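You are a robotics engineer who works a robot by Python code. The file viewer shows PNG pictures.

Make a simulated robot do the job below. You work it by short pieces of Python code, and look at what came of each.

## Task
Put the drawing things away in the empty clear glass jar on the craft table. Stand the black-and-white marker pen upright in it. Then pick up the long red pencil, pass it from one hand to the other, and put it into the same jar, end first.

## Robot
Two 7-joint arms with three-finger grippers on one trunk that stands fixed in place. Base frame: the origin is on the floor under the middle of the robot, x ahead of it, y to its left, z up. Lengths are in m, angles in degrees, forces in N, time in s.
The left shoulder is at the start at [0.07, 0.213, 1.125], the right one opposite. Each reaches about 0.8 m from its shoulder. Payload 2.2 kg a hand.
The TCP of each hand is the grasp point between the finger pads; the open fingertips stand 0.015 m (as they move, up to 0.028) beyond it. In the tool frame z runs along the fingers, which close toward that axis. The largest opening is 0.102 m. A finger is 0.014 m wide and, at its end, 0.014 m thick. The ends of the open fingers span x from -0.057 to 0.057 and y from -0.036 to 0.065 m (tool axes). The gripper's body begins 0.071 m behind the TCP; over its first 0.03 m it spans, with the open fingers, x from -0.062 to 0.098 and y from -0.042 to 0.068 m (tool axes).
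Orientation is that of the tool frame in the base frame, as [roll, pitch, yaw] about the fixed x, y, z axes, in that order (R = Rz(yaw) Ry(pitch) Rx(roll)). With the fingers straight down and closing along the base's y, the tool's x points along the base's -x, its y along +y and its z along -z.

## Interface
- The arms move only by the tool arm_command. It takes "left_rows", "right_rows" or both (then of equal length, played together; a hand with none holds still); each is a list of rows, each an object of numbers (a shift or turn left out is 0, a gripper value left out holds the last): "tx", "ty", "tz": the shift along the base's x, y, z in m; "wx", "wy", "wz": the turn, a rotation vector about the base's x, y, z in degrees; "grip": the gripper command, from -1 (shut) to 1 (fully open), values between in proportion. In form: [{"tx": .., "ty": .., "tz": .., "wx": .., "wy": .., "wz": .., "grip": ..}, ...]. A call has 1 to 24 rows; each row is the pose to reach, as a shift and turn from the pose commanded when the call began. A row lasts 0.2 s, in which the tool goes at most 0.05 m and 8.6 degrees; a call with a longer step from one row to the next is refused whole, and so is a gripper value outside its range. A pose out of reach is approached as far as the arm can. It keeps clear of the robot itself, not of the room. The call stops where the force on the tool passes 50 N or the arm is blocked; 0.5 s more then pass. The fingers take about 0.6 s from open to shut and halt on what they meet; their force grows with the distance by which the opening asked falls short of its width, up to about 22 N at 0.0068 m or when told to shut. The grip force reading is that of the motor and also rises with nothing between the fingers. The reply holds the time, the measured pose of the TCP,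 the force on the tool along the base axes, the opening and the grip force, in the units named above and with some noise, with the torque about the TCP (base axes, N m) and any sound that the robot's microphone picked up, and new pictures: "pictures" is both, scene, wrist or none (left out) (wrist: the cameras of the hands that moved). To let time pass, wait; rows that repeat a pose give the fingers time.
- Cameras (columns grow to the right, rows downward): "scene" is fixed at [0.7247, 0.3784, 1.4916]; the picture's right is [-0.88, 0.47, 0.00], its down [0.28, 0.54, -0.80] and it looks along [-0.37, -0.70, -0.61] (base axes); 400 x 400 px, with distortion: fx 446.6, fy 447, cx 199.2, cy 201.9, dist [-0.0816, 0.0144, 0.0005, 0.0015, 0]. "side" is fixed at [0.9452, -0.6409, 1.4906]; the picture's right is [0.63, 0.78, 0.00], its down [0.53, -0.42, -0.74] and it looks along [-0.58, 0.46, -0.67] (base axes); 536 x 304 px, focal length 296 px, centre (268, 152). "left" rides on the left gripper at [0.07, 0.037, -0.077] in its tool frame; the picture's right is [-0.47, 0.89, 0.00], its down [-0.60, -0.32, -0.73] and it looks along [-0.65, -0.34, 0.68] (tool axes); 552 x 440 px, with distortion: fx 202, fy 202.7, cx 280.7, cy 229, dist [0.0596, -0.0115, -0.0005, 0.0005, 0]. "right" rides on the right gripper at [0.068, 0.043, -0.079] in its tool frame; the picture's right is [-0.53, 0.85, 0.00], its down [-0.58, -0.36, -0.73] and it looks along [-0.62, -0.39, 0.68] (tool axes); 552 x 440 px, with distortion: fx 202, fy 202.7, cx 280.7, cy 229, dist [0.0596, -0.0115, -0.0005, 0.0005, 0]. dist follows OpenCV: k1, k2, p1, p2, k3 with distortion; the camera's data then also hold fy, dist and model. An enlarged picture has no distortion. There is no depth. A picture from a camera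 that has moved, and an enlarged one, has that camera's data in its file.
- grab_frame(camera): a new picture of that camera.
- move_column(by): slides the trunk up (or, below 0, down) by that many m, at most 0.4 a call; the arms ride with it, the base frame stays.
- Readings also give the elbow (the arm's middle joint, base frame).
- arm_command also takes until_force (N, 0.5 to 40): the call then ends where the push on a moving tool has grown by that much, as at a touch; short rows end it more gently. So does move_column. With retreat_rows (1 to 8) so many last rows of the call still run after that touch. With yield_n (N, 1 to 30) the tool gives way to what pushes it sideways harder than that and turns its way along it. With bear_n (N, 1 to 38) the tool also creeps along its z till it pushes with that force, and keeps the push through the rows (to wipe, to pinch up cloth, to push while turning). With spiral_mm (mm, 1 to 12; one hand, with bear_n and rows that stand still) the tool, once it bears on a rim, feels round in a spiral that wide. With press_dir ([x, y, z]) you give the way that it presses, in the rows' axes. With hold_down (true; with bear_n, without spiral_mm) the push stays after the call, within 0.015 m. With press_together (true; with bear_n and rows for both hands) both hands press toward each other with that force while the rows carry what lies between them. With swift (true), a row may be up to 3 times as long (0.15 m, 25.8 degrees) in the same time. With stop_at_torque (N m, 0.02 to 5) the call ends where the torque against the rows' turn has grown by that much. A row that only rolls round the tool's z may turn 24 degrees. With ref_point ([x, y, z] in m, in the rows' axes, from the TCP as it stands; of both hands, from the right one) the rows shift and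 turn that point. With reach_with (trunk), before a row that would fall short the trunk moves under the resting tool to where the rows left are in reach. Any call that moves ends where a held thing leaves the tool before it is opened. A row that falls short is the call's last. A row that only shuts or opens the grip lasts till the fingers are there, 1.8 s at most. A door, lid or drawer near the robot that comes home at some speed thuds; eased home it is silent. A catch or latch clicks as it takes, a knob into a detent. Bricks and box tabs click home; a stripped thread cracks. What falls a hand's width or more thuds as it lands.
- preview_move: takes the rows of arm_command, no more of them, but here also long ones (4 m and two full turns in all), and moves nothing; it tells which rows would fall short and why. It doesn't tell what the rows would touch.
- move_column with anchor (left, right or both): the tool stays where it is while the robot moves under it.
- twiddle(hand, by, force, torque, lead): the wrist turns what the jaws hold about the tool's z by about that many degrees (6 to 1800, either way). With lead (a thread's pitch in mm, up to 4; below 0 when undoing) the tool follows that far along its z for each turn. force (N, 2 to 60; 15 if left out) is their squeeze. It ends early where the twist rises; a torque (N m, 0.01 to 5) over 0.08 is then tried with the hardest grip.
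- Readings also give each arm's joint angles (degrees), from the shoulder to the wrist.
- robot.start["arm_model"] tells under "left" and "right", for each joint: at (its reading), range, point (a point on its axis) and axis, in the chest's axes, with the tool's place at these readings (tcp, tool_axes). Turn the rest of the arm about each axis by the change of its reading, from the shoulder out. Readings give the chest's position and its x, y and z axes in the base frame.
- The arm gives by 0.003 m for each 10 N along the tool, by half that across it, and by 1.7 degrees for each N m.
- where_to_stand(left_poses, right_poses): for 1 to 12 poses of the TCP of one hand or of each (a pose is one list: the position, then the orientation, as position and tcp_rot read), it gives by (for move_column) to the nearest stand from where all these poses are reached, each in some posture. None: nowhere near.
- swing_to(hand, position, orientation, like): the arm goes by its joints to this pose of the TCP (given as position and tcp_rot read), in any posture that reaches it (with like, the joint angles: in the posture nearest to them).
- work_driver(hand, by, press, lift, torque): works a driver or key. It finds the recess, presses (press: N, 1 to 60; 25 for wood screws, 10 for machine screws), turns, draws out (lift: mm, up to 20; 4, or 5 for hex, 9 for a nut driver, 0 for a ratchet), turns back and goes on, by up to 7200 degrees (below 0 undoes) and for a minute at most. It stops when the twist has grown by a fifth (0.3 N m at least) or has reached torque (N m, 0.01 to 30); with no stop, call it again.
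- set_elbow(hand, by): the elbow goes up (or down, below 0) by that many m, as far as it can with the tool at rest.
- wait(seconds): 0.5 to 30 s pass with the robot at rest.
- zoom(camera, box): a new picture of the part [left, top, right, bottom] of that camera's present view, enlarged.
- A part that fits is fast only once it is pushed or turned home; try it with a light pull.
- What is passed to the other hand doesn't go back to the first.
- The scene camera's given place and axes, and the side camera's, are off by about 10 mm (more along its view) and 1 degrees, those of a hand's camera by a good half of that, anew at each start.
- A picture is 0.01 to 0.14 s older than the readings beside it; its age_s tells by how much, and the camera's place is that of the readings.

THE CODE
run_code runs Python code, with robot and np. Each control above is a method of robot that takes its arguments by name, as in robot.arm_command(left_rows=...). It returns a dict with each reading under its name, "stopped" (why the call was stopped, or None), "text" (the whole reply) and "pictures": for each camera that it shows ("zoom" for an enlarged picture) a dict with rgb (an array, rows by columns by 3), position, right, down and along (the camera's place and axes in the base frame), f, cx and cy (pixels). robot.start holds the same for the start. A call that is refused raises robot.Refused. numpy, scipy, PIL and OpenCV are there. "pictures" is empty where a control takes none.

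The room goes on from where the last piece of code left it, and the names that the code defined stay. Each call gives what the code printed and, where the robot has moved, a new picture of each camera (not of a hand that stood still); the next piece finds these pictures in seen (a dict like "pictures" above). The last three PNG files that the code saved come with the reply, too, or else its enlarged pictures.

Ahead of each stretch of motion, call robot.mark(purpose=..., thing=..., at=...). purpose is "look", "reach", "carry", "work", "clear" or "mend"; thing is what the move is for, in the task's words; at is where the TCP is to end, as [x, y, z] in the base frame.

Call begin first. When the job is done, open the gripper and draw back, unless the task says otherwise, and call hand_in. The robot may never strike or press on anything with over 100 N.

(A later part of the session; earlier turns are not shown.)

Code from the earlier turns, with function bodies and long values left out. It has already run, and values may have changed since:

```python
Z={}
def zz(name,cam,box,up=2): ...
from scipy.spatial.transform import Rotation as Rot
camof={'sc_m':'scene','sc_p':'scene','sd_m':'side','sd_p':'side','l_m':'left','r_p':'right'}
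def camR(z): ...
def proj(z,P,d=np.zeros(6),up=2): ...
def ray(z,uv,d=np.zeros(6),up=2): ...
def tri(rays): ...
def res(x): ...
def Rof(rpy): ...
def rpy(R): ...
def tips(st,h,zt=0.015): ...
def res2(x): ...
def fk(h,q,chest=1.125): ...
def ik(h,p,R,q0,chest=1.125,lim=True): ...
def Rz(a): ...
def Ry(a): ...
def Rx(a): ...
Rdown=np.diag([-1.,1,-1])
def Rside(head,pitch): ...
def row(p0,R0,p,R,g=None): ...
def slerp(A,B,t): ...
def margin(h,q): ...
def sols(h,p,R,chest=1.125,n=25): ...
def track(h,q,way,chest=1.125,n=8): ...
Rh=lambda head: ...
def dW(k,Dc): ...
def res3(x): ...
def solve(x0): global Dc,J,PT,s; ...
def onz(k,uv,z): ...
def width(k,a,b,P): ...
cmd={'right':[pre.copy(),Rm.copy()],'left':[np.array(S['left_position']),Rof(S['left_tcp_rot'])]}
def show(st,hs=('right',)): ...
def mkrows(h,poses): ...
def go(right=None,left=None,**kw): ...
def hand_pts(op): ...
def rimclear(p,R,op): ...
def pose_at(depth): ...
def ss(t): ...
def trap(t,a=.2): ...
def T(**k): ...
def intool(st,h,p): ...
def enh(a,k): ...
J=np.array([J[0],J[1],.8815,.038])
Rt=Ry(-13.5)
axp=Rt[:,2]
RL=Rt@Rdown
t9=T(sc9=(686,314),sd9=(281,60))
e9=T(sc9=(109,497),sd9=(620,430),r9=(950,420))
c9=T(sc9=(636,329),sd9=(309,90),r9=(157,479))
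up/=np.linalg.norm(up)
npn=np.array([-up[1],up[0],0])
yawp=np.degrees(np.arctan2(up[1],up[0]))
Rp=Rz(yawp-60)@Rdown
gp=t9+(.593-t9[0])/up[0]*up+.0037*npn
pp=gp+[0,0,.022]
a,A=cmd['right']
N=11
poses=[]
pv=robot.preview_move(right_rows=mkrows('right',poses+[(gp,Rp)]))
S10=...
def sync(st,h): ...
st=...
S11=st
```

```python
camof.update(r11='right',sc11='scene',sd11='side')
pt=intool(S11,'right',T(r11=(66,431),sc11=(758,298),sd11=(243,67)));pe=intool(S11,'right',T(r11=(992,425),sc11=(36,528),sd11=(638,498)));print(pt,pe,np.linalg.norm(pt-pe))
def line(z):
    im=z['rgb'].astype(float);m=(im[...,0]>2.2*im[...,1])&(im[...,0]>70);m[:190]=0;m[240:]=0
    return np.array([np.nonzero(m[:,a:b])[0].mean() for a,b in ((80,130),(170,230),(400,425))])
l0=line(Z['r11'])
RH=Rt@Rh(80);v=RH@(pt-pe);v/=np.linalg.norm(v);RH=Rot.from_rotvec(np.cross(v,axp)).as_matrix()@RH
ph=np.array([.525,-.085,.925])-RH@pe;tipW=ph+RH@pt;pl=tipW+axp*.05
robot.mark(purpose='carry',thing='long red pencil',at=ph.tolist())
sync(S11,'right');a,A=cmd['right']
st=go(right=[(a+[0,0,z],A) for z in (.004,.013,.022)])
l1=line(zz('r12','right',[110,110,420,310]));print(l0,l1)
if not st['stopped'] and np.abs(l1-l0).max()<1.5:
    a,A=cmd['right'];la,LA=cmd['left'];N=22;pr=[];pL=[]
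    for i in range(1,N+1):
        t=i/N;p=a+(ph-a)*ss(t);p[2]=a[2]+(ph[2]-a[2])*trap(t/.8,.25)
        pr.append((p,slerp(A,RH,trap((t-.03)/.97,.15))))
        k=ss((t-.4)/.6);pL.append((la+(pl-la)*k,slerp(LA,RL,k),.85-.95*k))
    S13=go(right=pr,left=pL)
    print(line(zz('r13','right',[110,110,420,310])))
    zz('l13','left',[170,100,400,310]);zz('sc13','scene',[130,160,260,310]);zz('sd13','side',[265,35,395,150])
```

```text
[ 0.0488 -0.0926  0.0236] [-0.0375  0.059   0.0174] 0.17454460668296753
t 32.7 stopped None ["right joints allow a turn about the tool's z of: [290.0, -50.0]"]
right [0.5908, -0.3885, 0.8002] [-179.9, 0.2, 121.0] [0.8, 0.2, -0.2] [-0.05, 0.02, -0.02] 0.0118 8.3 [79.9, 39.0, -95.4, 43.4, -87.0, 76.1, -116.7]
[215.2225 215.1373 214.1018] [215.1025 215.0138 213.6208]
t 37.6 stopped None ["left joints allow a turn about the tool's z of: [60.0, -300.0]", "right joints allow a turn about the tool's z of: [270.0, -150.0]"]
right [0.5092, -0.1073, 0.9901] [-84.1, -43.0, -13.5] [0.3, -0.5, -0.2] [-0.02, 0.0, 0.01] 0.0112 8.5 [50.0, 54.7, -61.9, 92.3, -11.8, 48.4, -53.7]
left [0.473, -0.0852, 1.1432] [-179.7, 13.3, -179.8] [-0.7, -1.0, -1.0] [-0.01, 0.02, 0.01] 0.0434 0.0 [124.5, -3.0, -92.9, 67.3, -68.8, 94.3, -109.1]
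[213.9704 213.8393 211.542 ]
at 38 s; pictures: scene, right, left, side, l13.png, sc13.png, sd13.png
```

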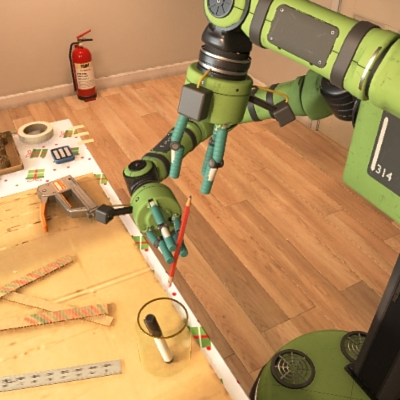

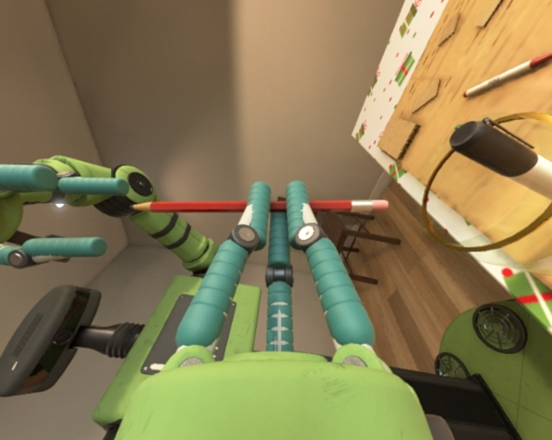

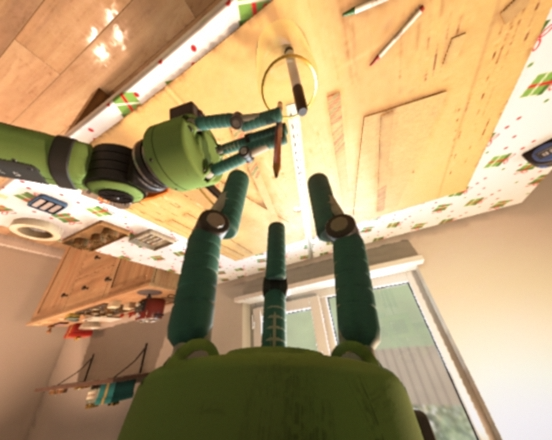

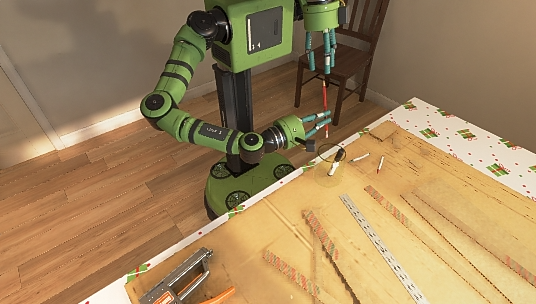

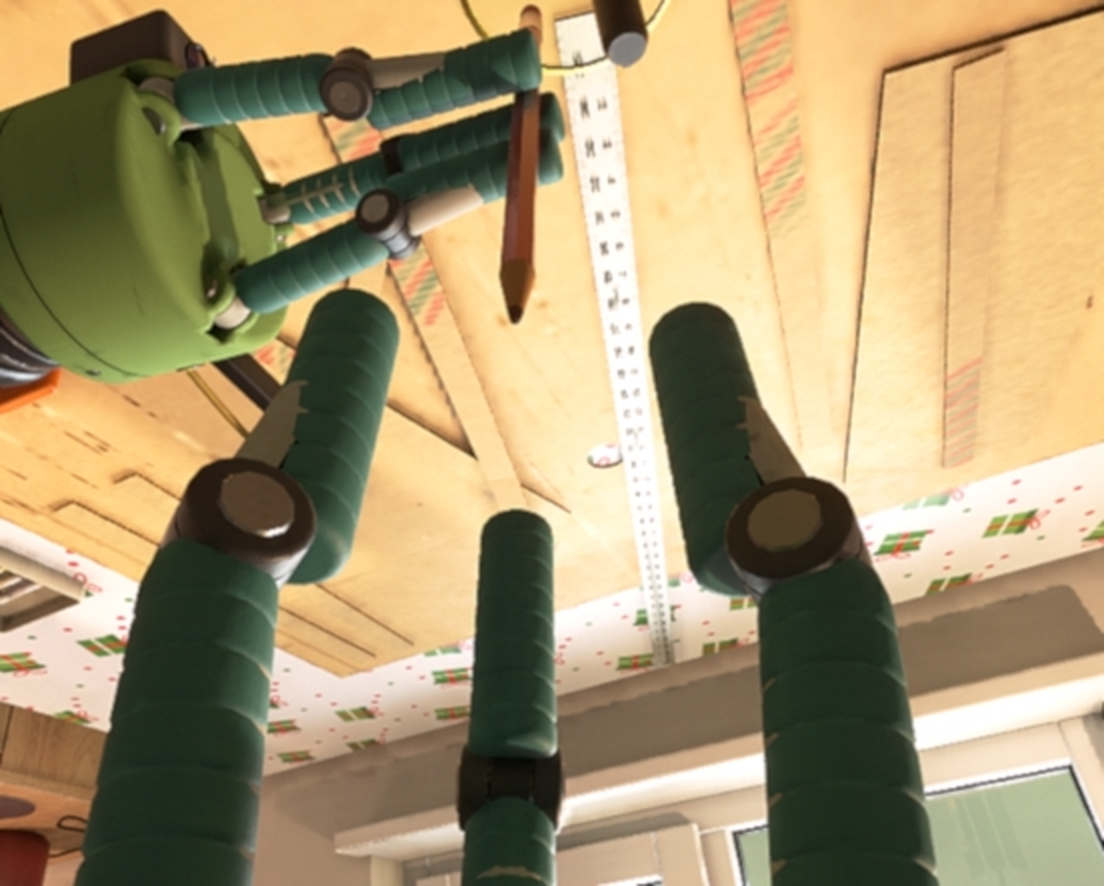

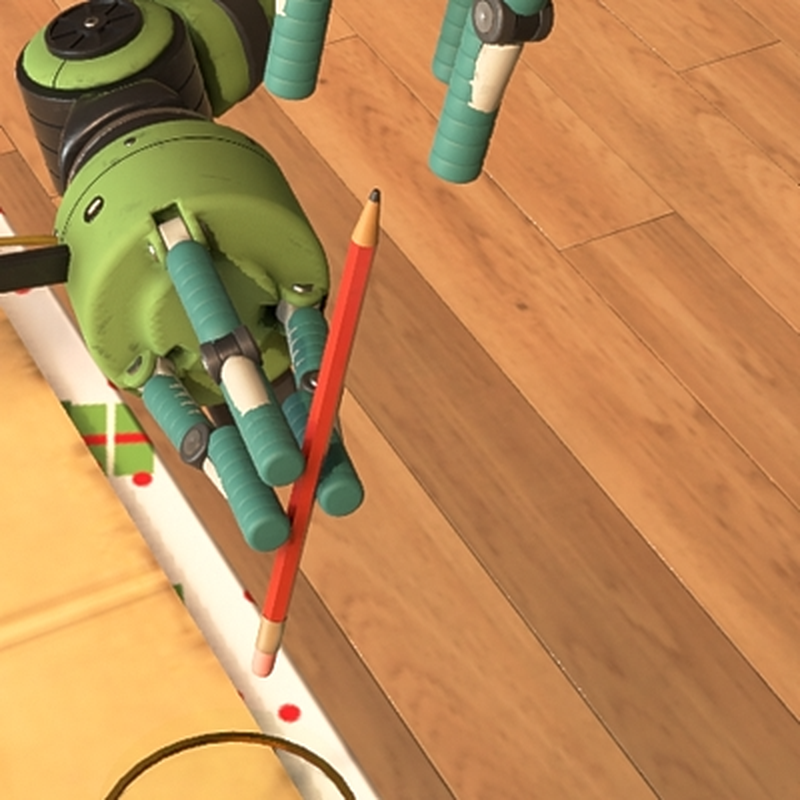

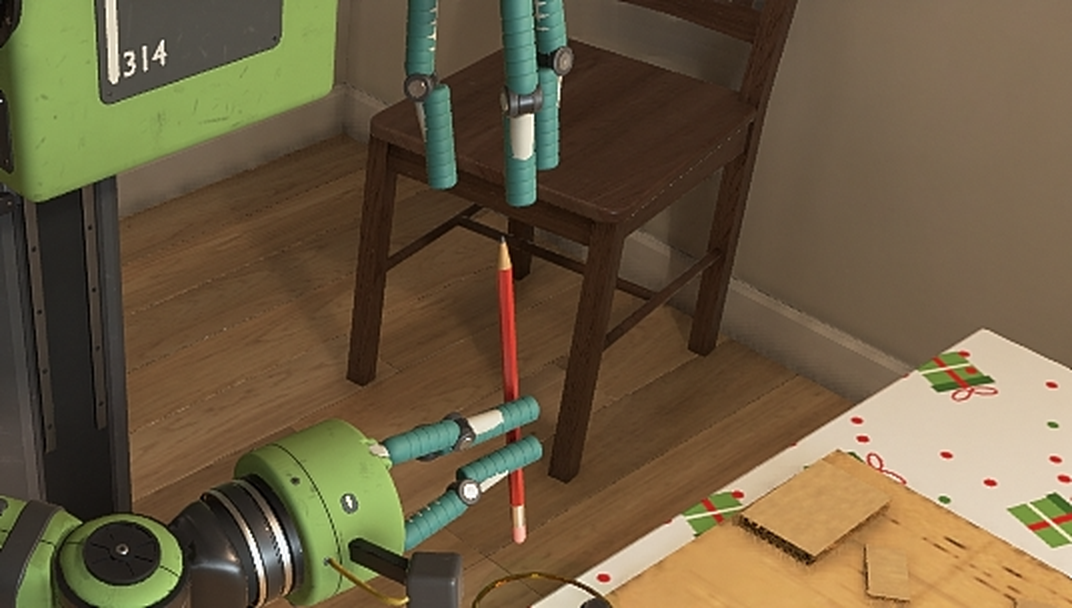

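```python
camof.update(l13='left',sc13='scene',sd13='side')
t13=T(l13=(515,323),sc13=(376,188),sd13=(503,236));e13=T(l13=(531,12),sc13=(261,672),sd13=(519,540))
a_=intool(S13,'left',t13);b_=intool(S13,'left',e13);print(t13,e13,a_,b_,tipW)
ft=[T(sc13=(454,173),sd13=(547,163)),T(sc13=(291,90),sd13=(521,201)),T(sc13=(455,76),sd13=(443,183))]
print([intool(S13,'left',f) for f in ft],intool(S13,'left',np.mean(ft,0)))
off=a_+(b_-a_)*.15
if np.linalg.norm(off[:2])<.005:
    lg=cmd['left'][0]+RL@np.array([off[0],off[1],a_[2]+.012])
    robot.mark(purpose='reach',thing='long red pencil',at=lg.tolist())
    la=cmd['left'][0]
    st=go(left=[(la+(lg-la)*t,RL,gr) for t,gr in [(.15,-.2),(.42,-.3),(.7,-.4),(.9,-.5),(1,-.55)]])
    if not st['stopped']:
        st=go(left=[(lg,RL,-.96),(lg,RL,-.96)]);show(st)
    S14=st
    zz('l14','left',[200,110,360,270]);zz('r14','right',[60,130,330,290]);zz('sc14','scene',[130,160,260,310])
```

```text
[ 0.4844 -0.0868  1.0921] [ 0.5244 -0.0853  0.9213] [ 0.0006 -0.0014  0.0524] [0.001  0.0009 0.2278] [ 0.4843 -0.085   1.0947]
[array([0.0001, 0.0307, 0.0259]), array([-0.0247, -0.015 ,  0.0268]), array([ 0.0263, -0.0152,  0.026 ])] [0.0006 0.0002 0.0262]
t 39.0 stopped None ["left joints allow a turn about the tool's z of: [60.0, -300.0]"]
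left [0.4882, -0.0861, 1.0817] [179.9, 13.4, -179.9] [0.3, 0.7, 0.0] [-0.01, -0.01, 0.01] 0.0204 0.0 [118.7, -2.4, -96.6, 72.2, -73.4, 88.1, -106.5]
t 40.3 stopped None ["left joints allow a turn about the tool's z of: [60.0, -300.0]"]
left [0.488, -0.0865, 1.0819] [180.0, 13.5, -179.9] [0.9, -0.4, -0.5] [0.0, -0.01, 0.04] 0.0048 12.5 [118.7, -2.2, -96.6, 72.6, -73.4, 88.0, -106.3]
t 40.3 stopped None ["left joints allow a turn about the tool's z of: [60.0, -300.0]"]
right [0.5091, -0.107, 0.99] [-84.2, -43.1, -13.3] [-0.9, -0.1, 0.2] [-0.05, -0.02, 0.03] 0.0112 8.9 [50.1, 54.7, -62.0, 92.3, -11.9, 48.5, -53.7]
at 40 s; pictures: scene, left, side, l14.png, r14.png, sc14.png
```

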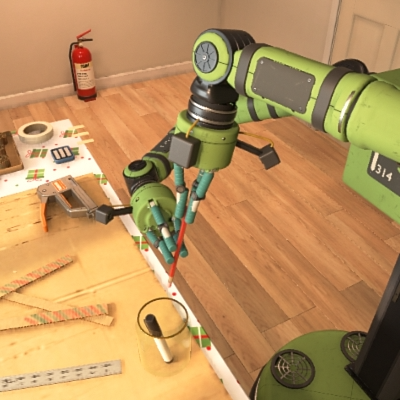

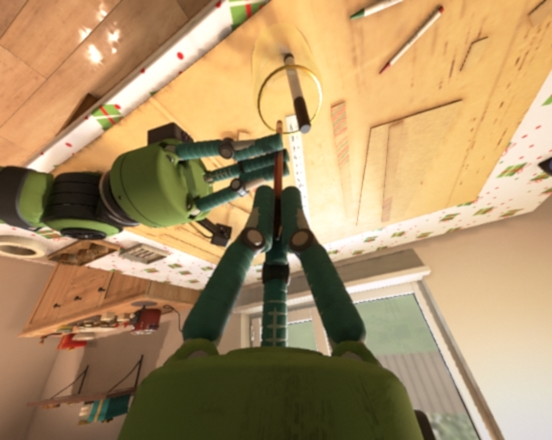

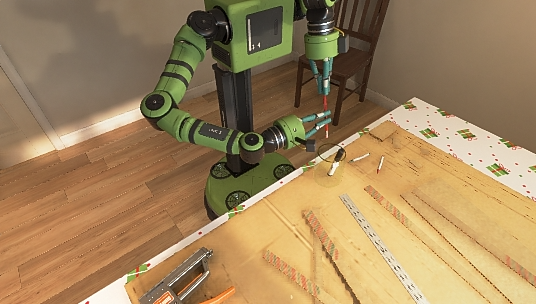

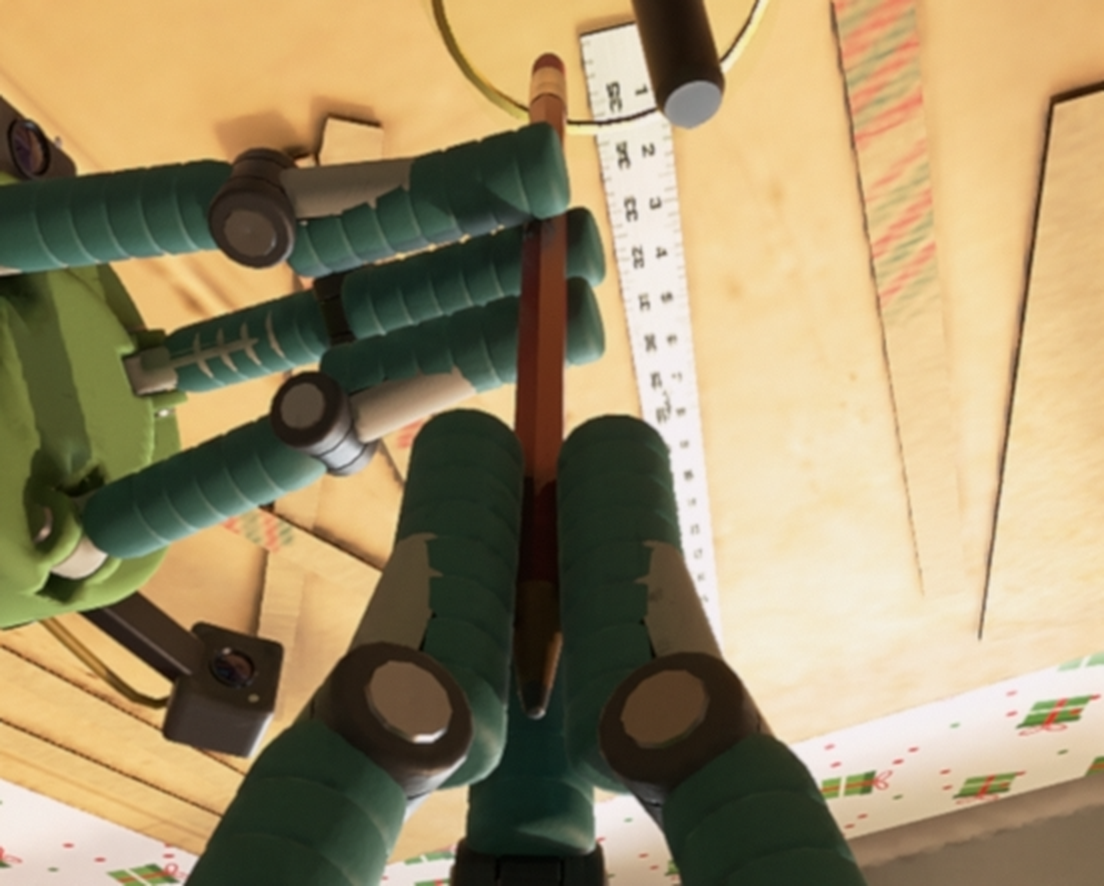

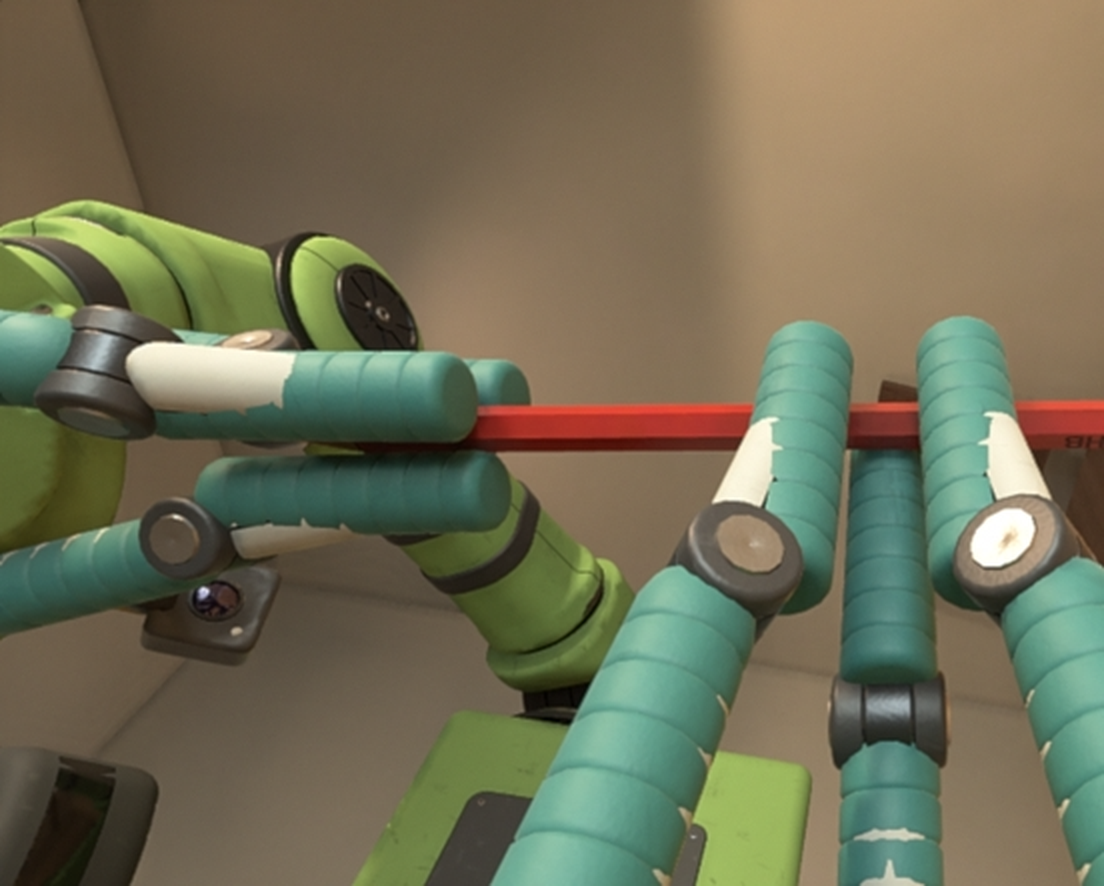

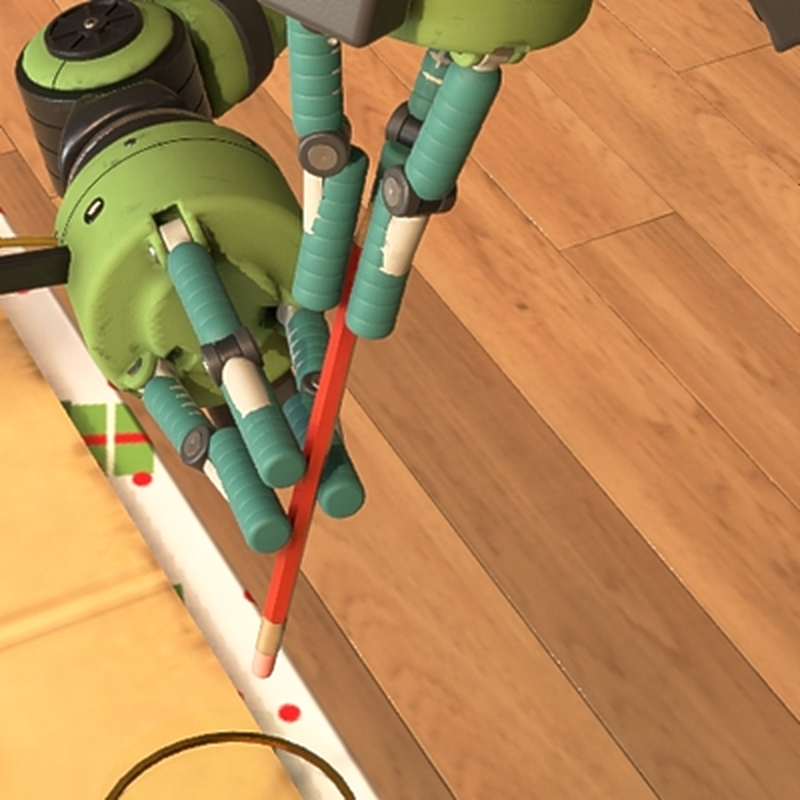

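```python
a,A=cmd['right'];back=a-A[:,2]*.13+[0,0,.01]
robot.mark(purpose='clear',thing='long red pencil',at=back.tolist())
st=go(right=[(a,A,-.3)]+[(a+(back-a)*t,A,-.3) for t in (.05,.2,.45,.72,.92,1)]);show(st,('left',))
pel=np.array([0,0,.163])
lfin=np.array([J[0]-.001,J[1]-.0055,.756])-RL@pel
if st['left_opening']>.003 and st['left_grip_force']>5:
    robot.mark(purpose='carry',thing='long red pencil',at=lfin.tolist())
    la=cmd['left'][0];lm=lfin+[0,0,.075];N=8;poses=[]
    for i in range(1,N+1):
        t=i/N;p=la+(lm-la)*ss(t/.5);p[2]=la[2]+(lm[2]-la[2])*ss(t);poses.append((p,RL));print(p+RL@pel)
    S15=go(left=poses)
zz('l15','left',[190,60,390,240]);zz('sc15','scene',[110,240,250,380]);zz('sd15','side',[270,95,390,195])
```

```text
t 42.7 stopped None ["right joints allow a turn about the tool's z of: [250.0, -150.0]"]
right [0.4875, -0.2342, 0.9922] [-84.2, -43.1, -13.3] [0.8, 0.1, -0.1] [0.04, -0.03, 0.01] 0.0332 0.1 [46.1, 66.9, -58.7, 83.4, -5.6, 68.6, -57.3]
t 42.7 stopped None ["right joints allow a turn about the tool's z of: [250.0, -150.0]"]
left [0.488, -0.0863, 1.0819] [179.9, 13.4, -179.9] [-0.3, 0.1, 0.0] [0.0, -0.01, 0.01] 0.0048 12.8 [118.5, -2.2, -96.7, 72.7, -73.5, 87.9, -106.2]
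[ 0.5278 -0.085   0.9182]
[ 0.5339 -0.0825  0.9079]
[ 0.5401 -0.0801  0.8933]
[ 0.5429 -0.079   0.8765]
[ 0.5429 -0.079   0.8598]
[ 0.5429 -0.079   0.8452]
[ 0.5429 -0.079   0.8349]
[ 0.5429 -0.079   0.831 ]
t 44.7 stopped None ["left joints allow a turn about the tool's z of: [70.0, -290.0]"]
left [0.5047, -0.0786, 0.9906] [179.9, 13.4, -179.9] [0.7, 0.7, 0.7] [-0.01, 0.0, 0.01] 0.0048 12.9 [111.1, -1.0, -103.9, 77.4, -79.4, 78.4, -103.5]
at 45 s; pictures: scene, right, left, side, l15.png, sc15.png, sd15.png
```

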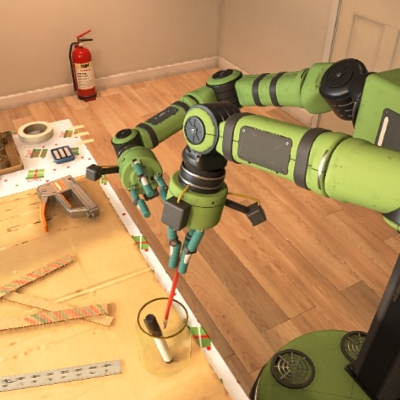

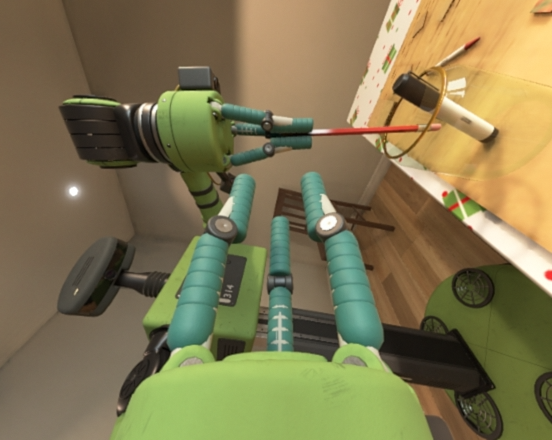

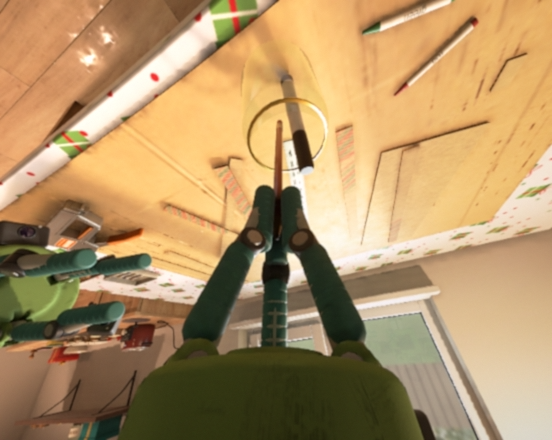

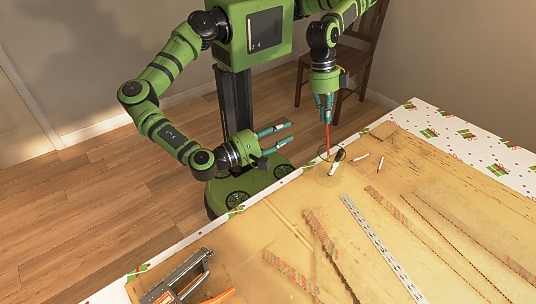

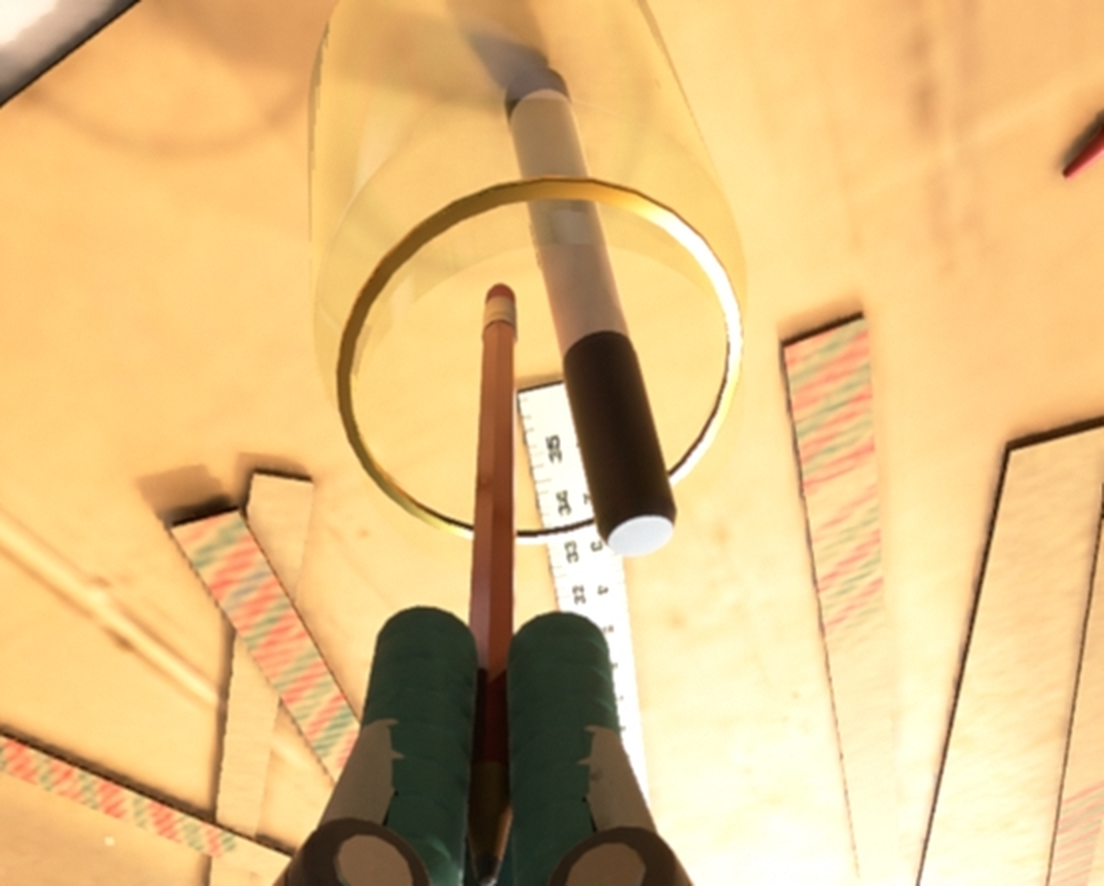

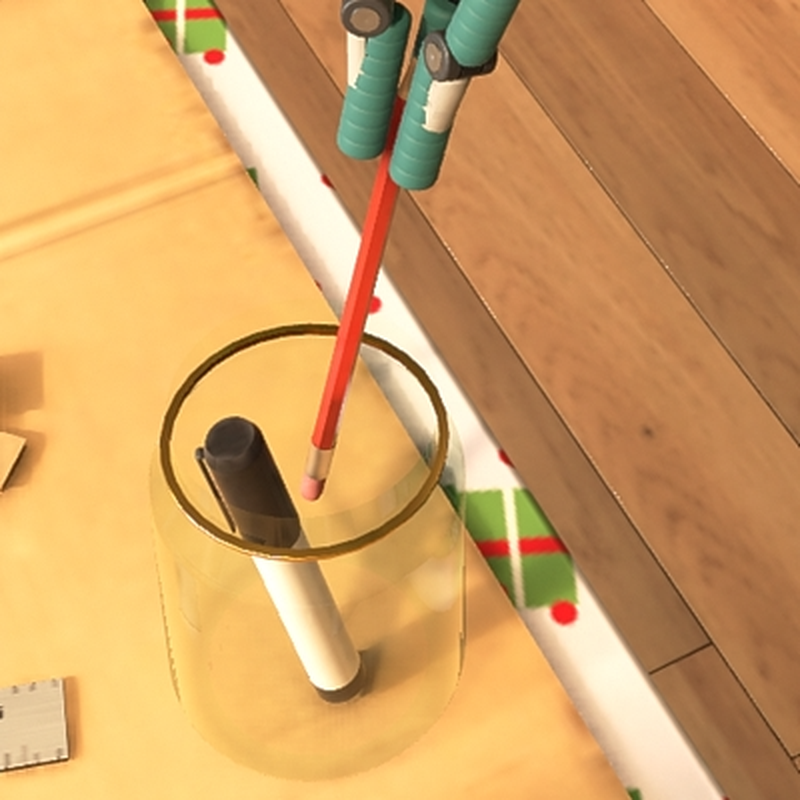

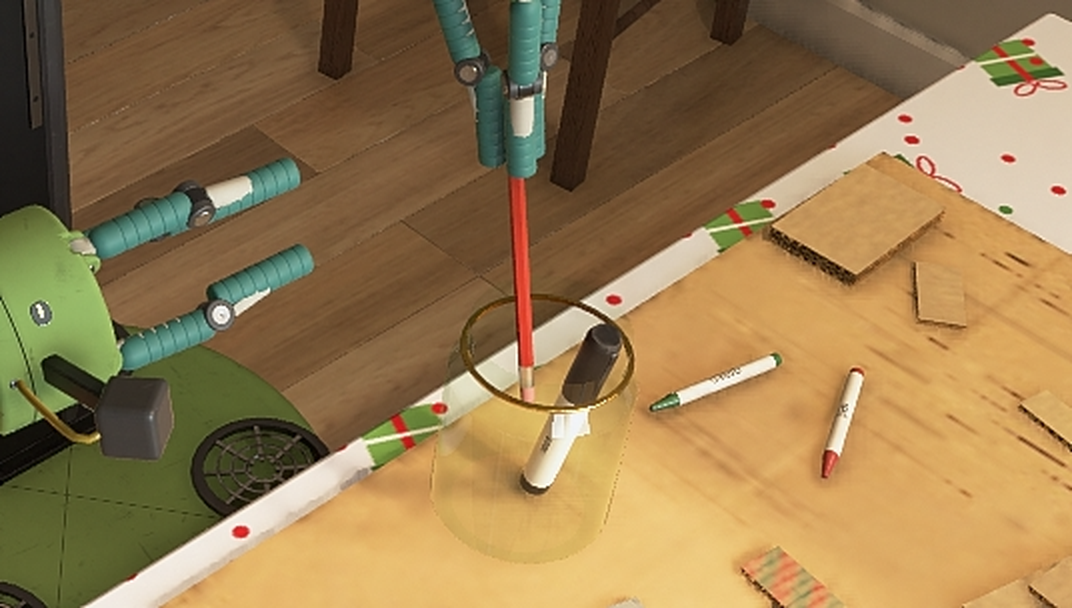

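```python
camof.update(l15='left',sc15='scene',sd15='side')
e15=T(l15=(501,292),sc15=(311,494),sd15=(529,400));print(e15,intool(S15,'left',e15))
print(T(l15=(536,92),sc15=(341,684),sd15=(533,486)),T(l15=(640,535),sc15=(231,438),sd15=(604,334)))
robot.mark(purpose='carry',thing='long red pencil',at=lfin.tolist())
st=go(left=[(lfin+[0,0,z],RL) for z in (.064,.044,.025,.014)])
if not st['stopped'] and np.linalg.norm(st['left_force'])<2.5:
    st=go(left=[(lfin+[0,0,z],RL) for z in (.009,.005,.002,0,-.002,-.004)],until_force=2.0)
S16=st;print(np.array(st['left_position'])+Rof(st['left_tcp_rot'])@pel)
zz('r16','right',[310,50,520,200]);zz('sc16','scene',[110,240,250,380]);zz('sd16','side',[270,95,390,195])
```

```text
[ 0.5414 -0.0772  0.8322] [0.001  0.0011 0.1626]
[ 0.5425 -0.059   0.7561] [ 0.5695 -0.065   0.8912]
t 46.0 stopped None ["left joints allow a turn about the tool's z of: [70.0, -280.0]"]
left [0.5048, -0.0781, 0.9297] [179.9, 13.5, -179.9] [0.1, 0.3, 0.3] [0.02, 0.02, -0.04] 0.0048 12.6 [105.4, -1.5, -107.9, 79.2, -84.6, 72.9, -100.3]
t 47.5 stopped stopped in row 5 (left hand): the force on the tool changed by as much as was asked; the commanded pose now lies on the row's line, as far along as the tool got ["left joints allow a turn about the tool's z of: [70.0, -270.0]", "stopped in row 5 (left hand): the force on the tool changed by as much as was asked; the commanded pose now lies on the row's line, as far along as the tool got"]
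left [0.5056, -0.0794, 0.9181] [180.0, 13.5, -179.9] [0.5, -0.2, 0.4] [-0.01, -0.03, -0.04] 0.0048 12.3 [104.2, -1.7, -108.8, 79.3, -85.6, 71.9, -99.7]
[ 0.5437 -0.0793  0.7596]
at 47 s; pictures: scene, left, side, r16.png, sc16.png, sd16.png
```

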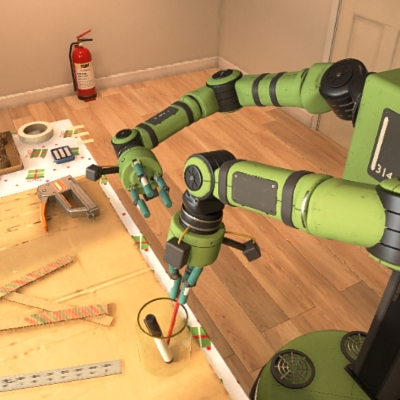

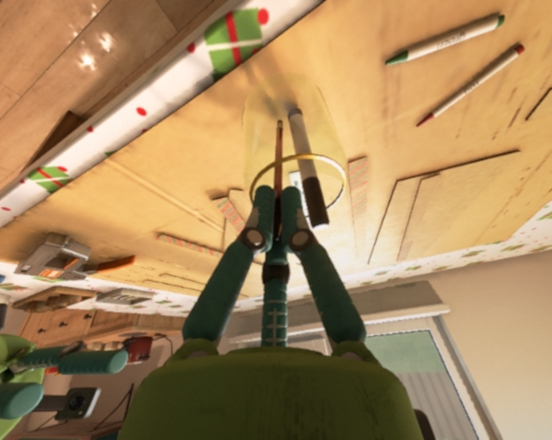

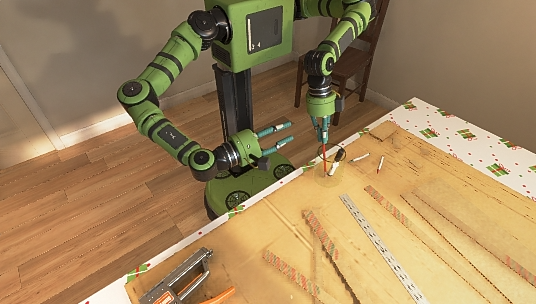

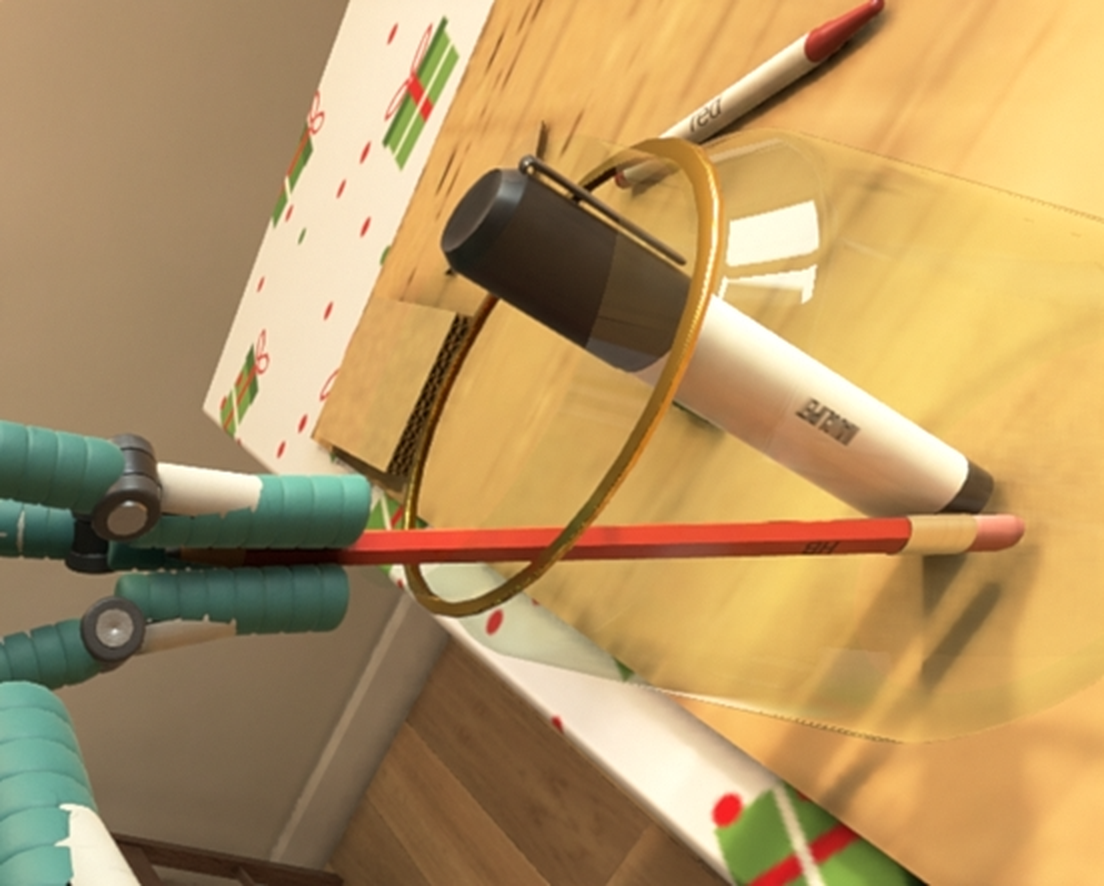

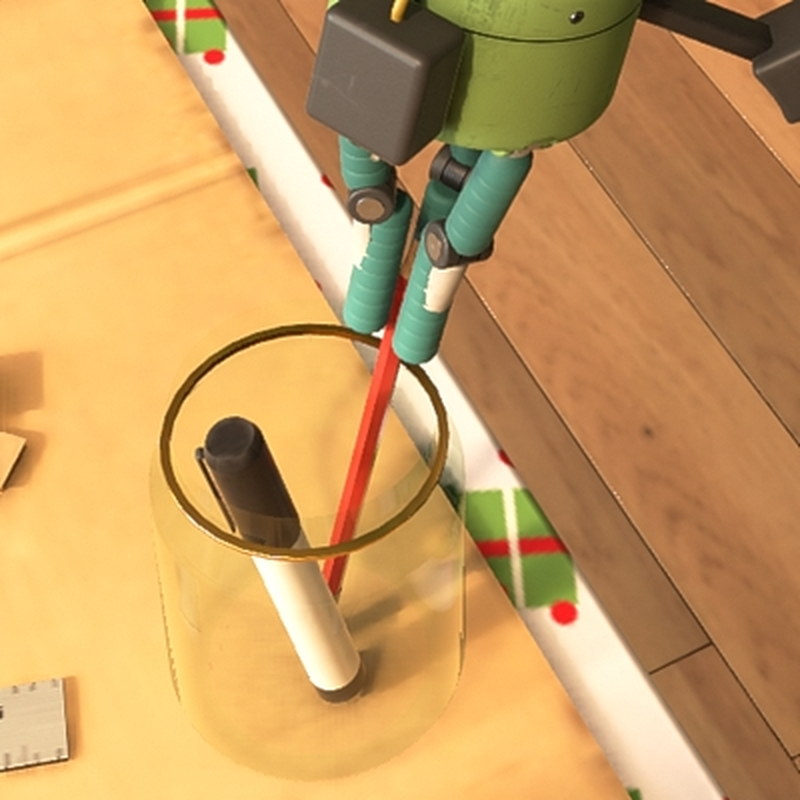

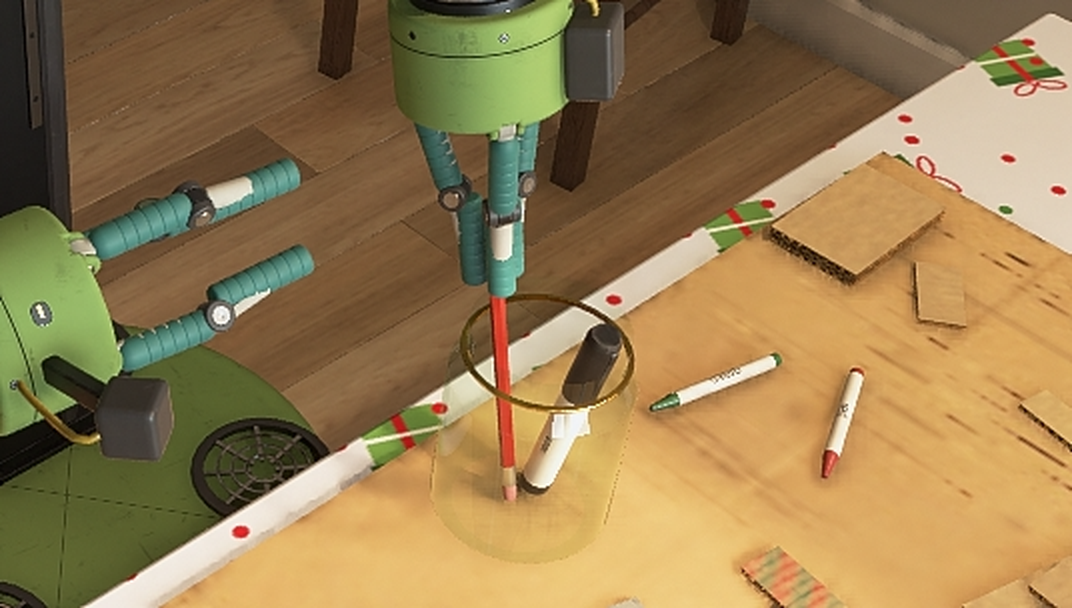

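```python
la,LA=cmd['left'];lo=la+axp*.14
robot.mark(purpose='clear',thing='long red pencil',at=lo.tolist())
steps=[(0,-.6),(.02,-.45),(.12,-.35),(.3,-.1),(.52,.3),(.74,.7),(.92,1),(1,1)]
st=go(left=[(la+(lo-la)*t,LA,gr) for t,gr in steps]);show(st)
zz('r17','right',[310,50,520,200]);zz('sc17','scene',[110,240,250,380]);zz('sd17','side',[270,95,390,195])
```

```text
t 49.8 stopped None ["left joints allow a turn about the tool's z of: [70.0, -290.0]"]
left [0.4725, -0.078, 1.0538] [-180.0, 13.6, -179.9] [-0.2, -0.1, 1.0] [0.01, 0.0, 0.0] 0.0994 0.1 [117.1, 0.9, -97.7, 81.7, -75.5, 84.8, -100.7]
t 49.8 stopped None ["left joints allow a turn about the tool's z of: [70.0, -290.0]"]
right [0.4876, -0.2342, 0.992] [-84.2, -43.1, -13.3] [0.6, -0.4, 0.1] [0.01, 0.0, -0.01] 0.0332 0.1 [46.2, 66.8, -58.7, 83.4, -5.6, 68.7, -57.3]
at 50 s; pictures: scene, left, side, r17.png, sc17.png, sd17.png
```

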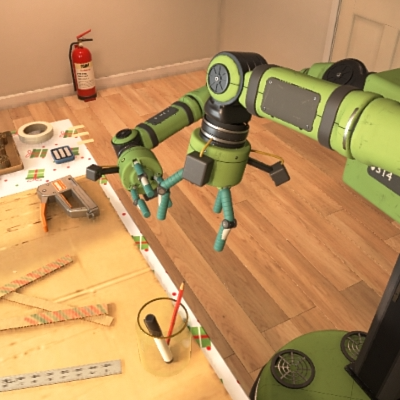

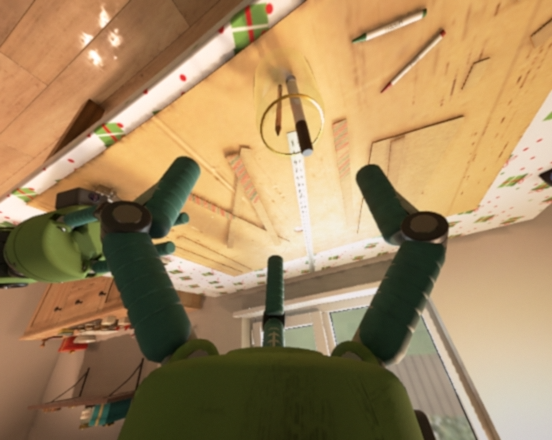

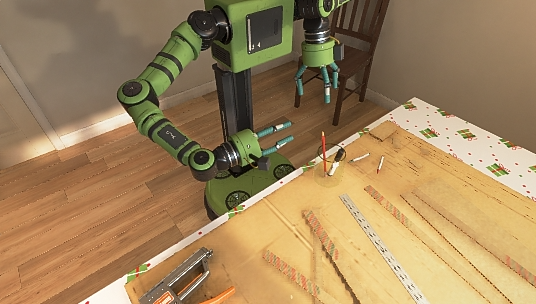

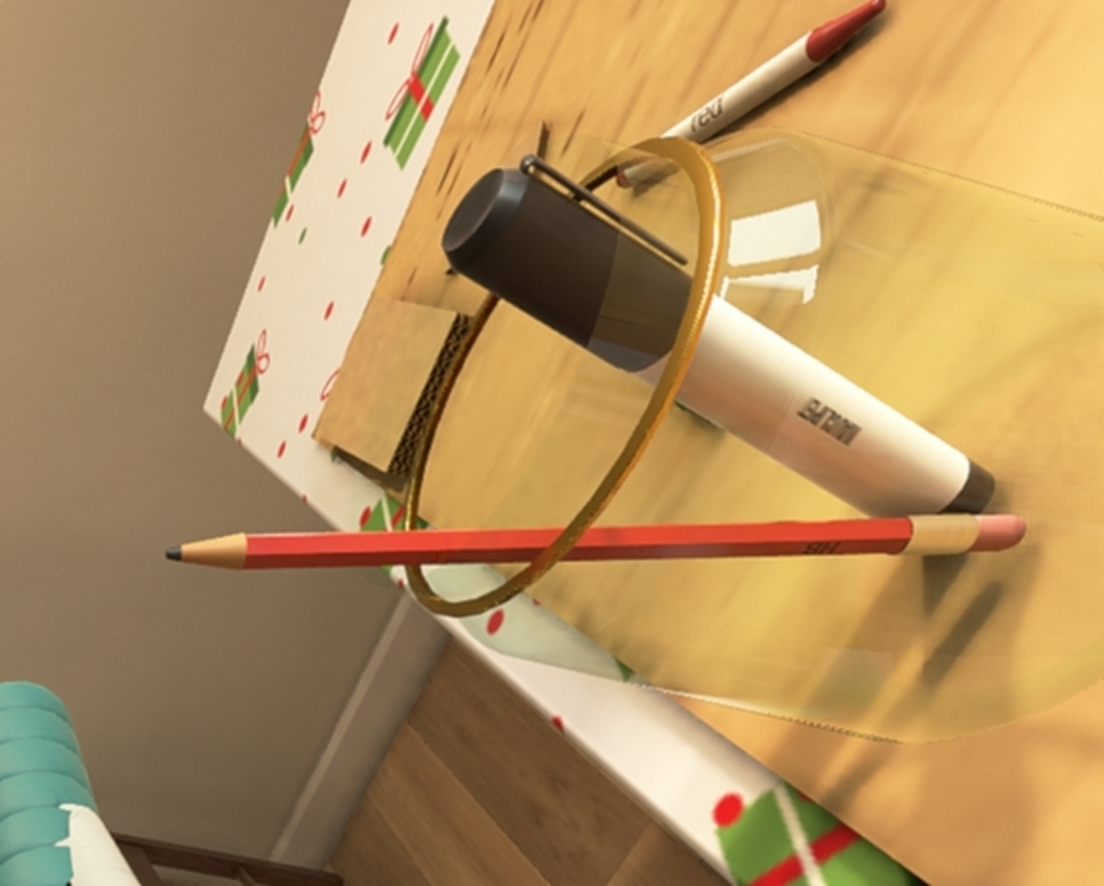

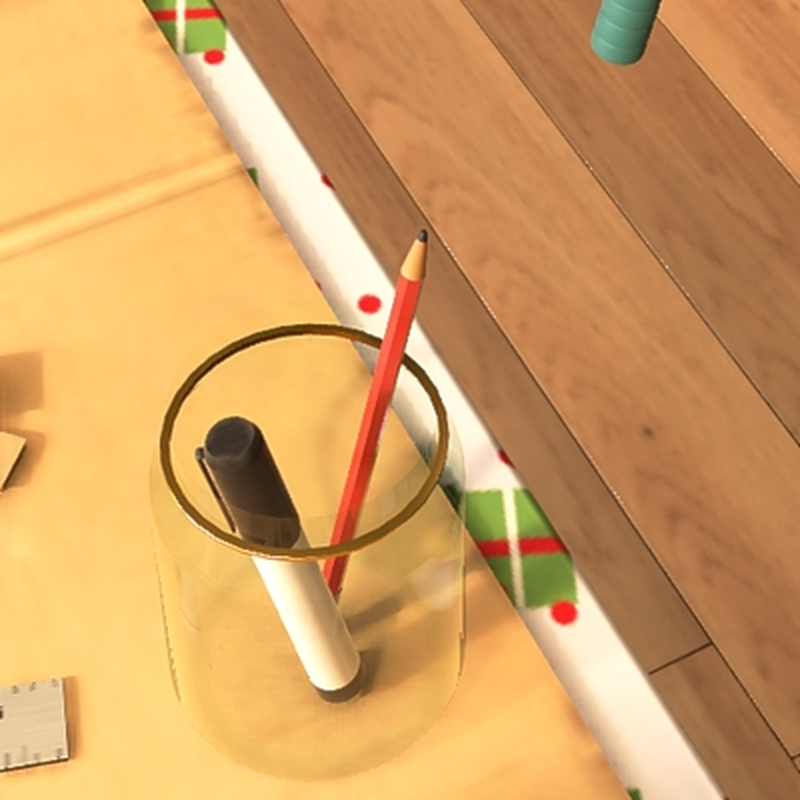

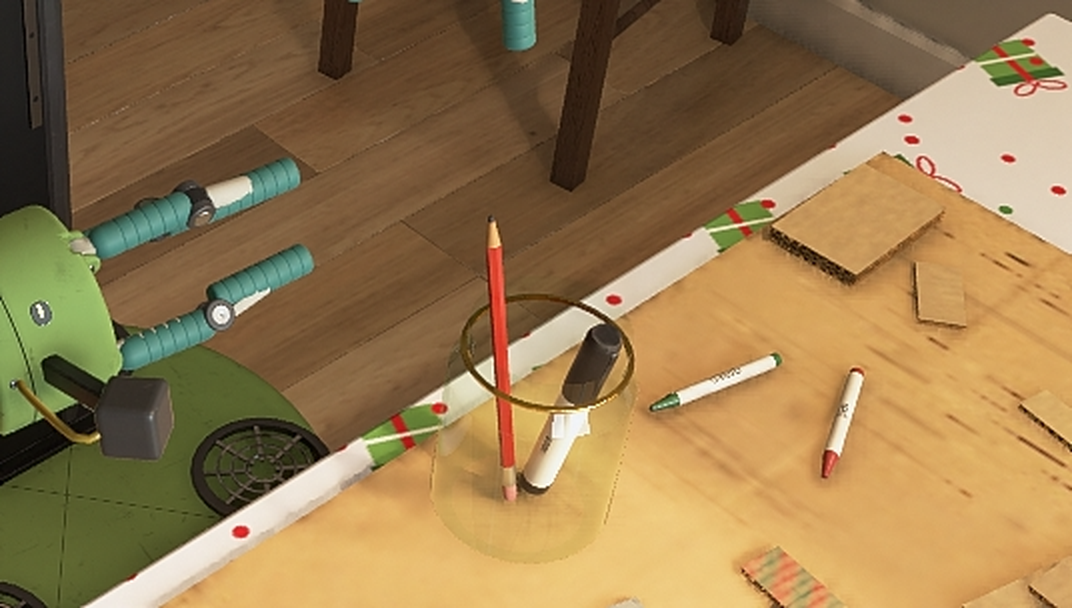

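Request:
hand_in()

```text
Handed in.
```

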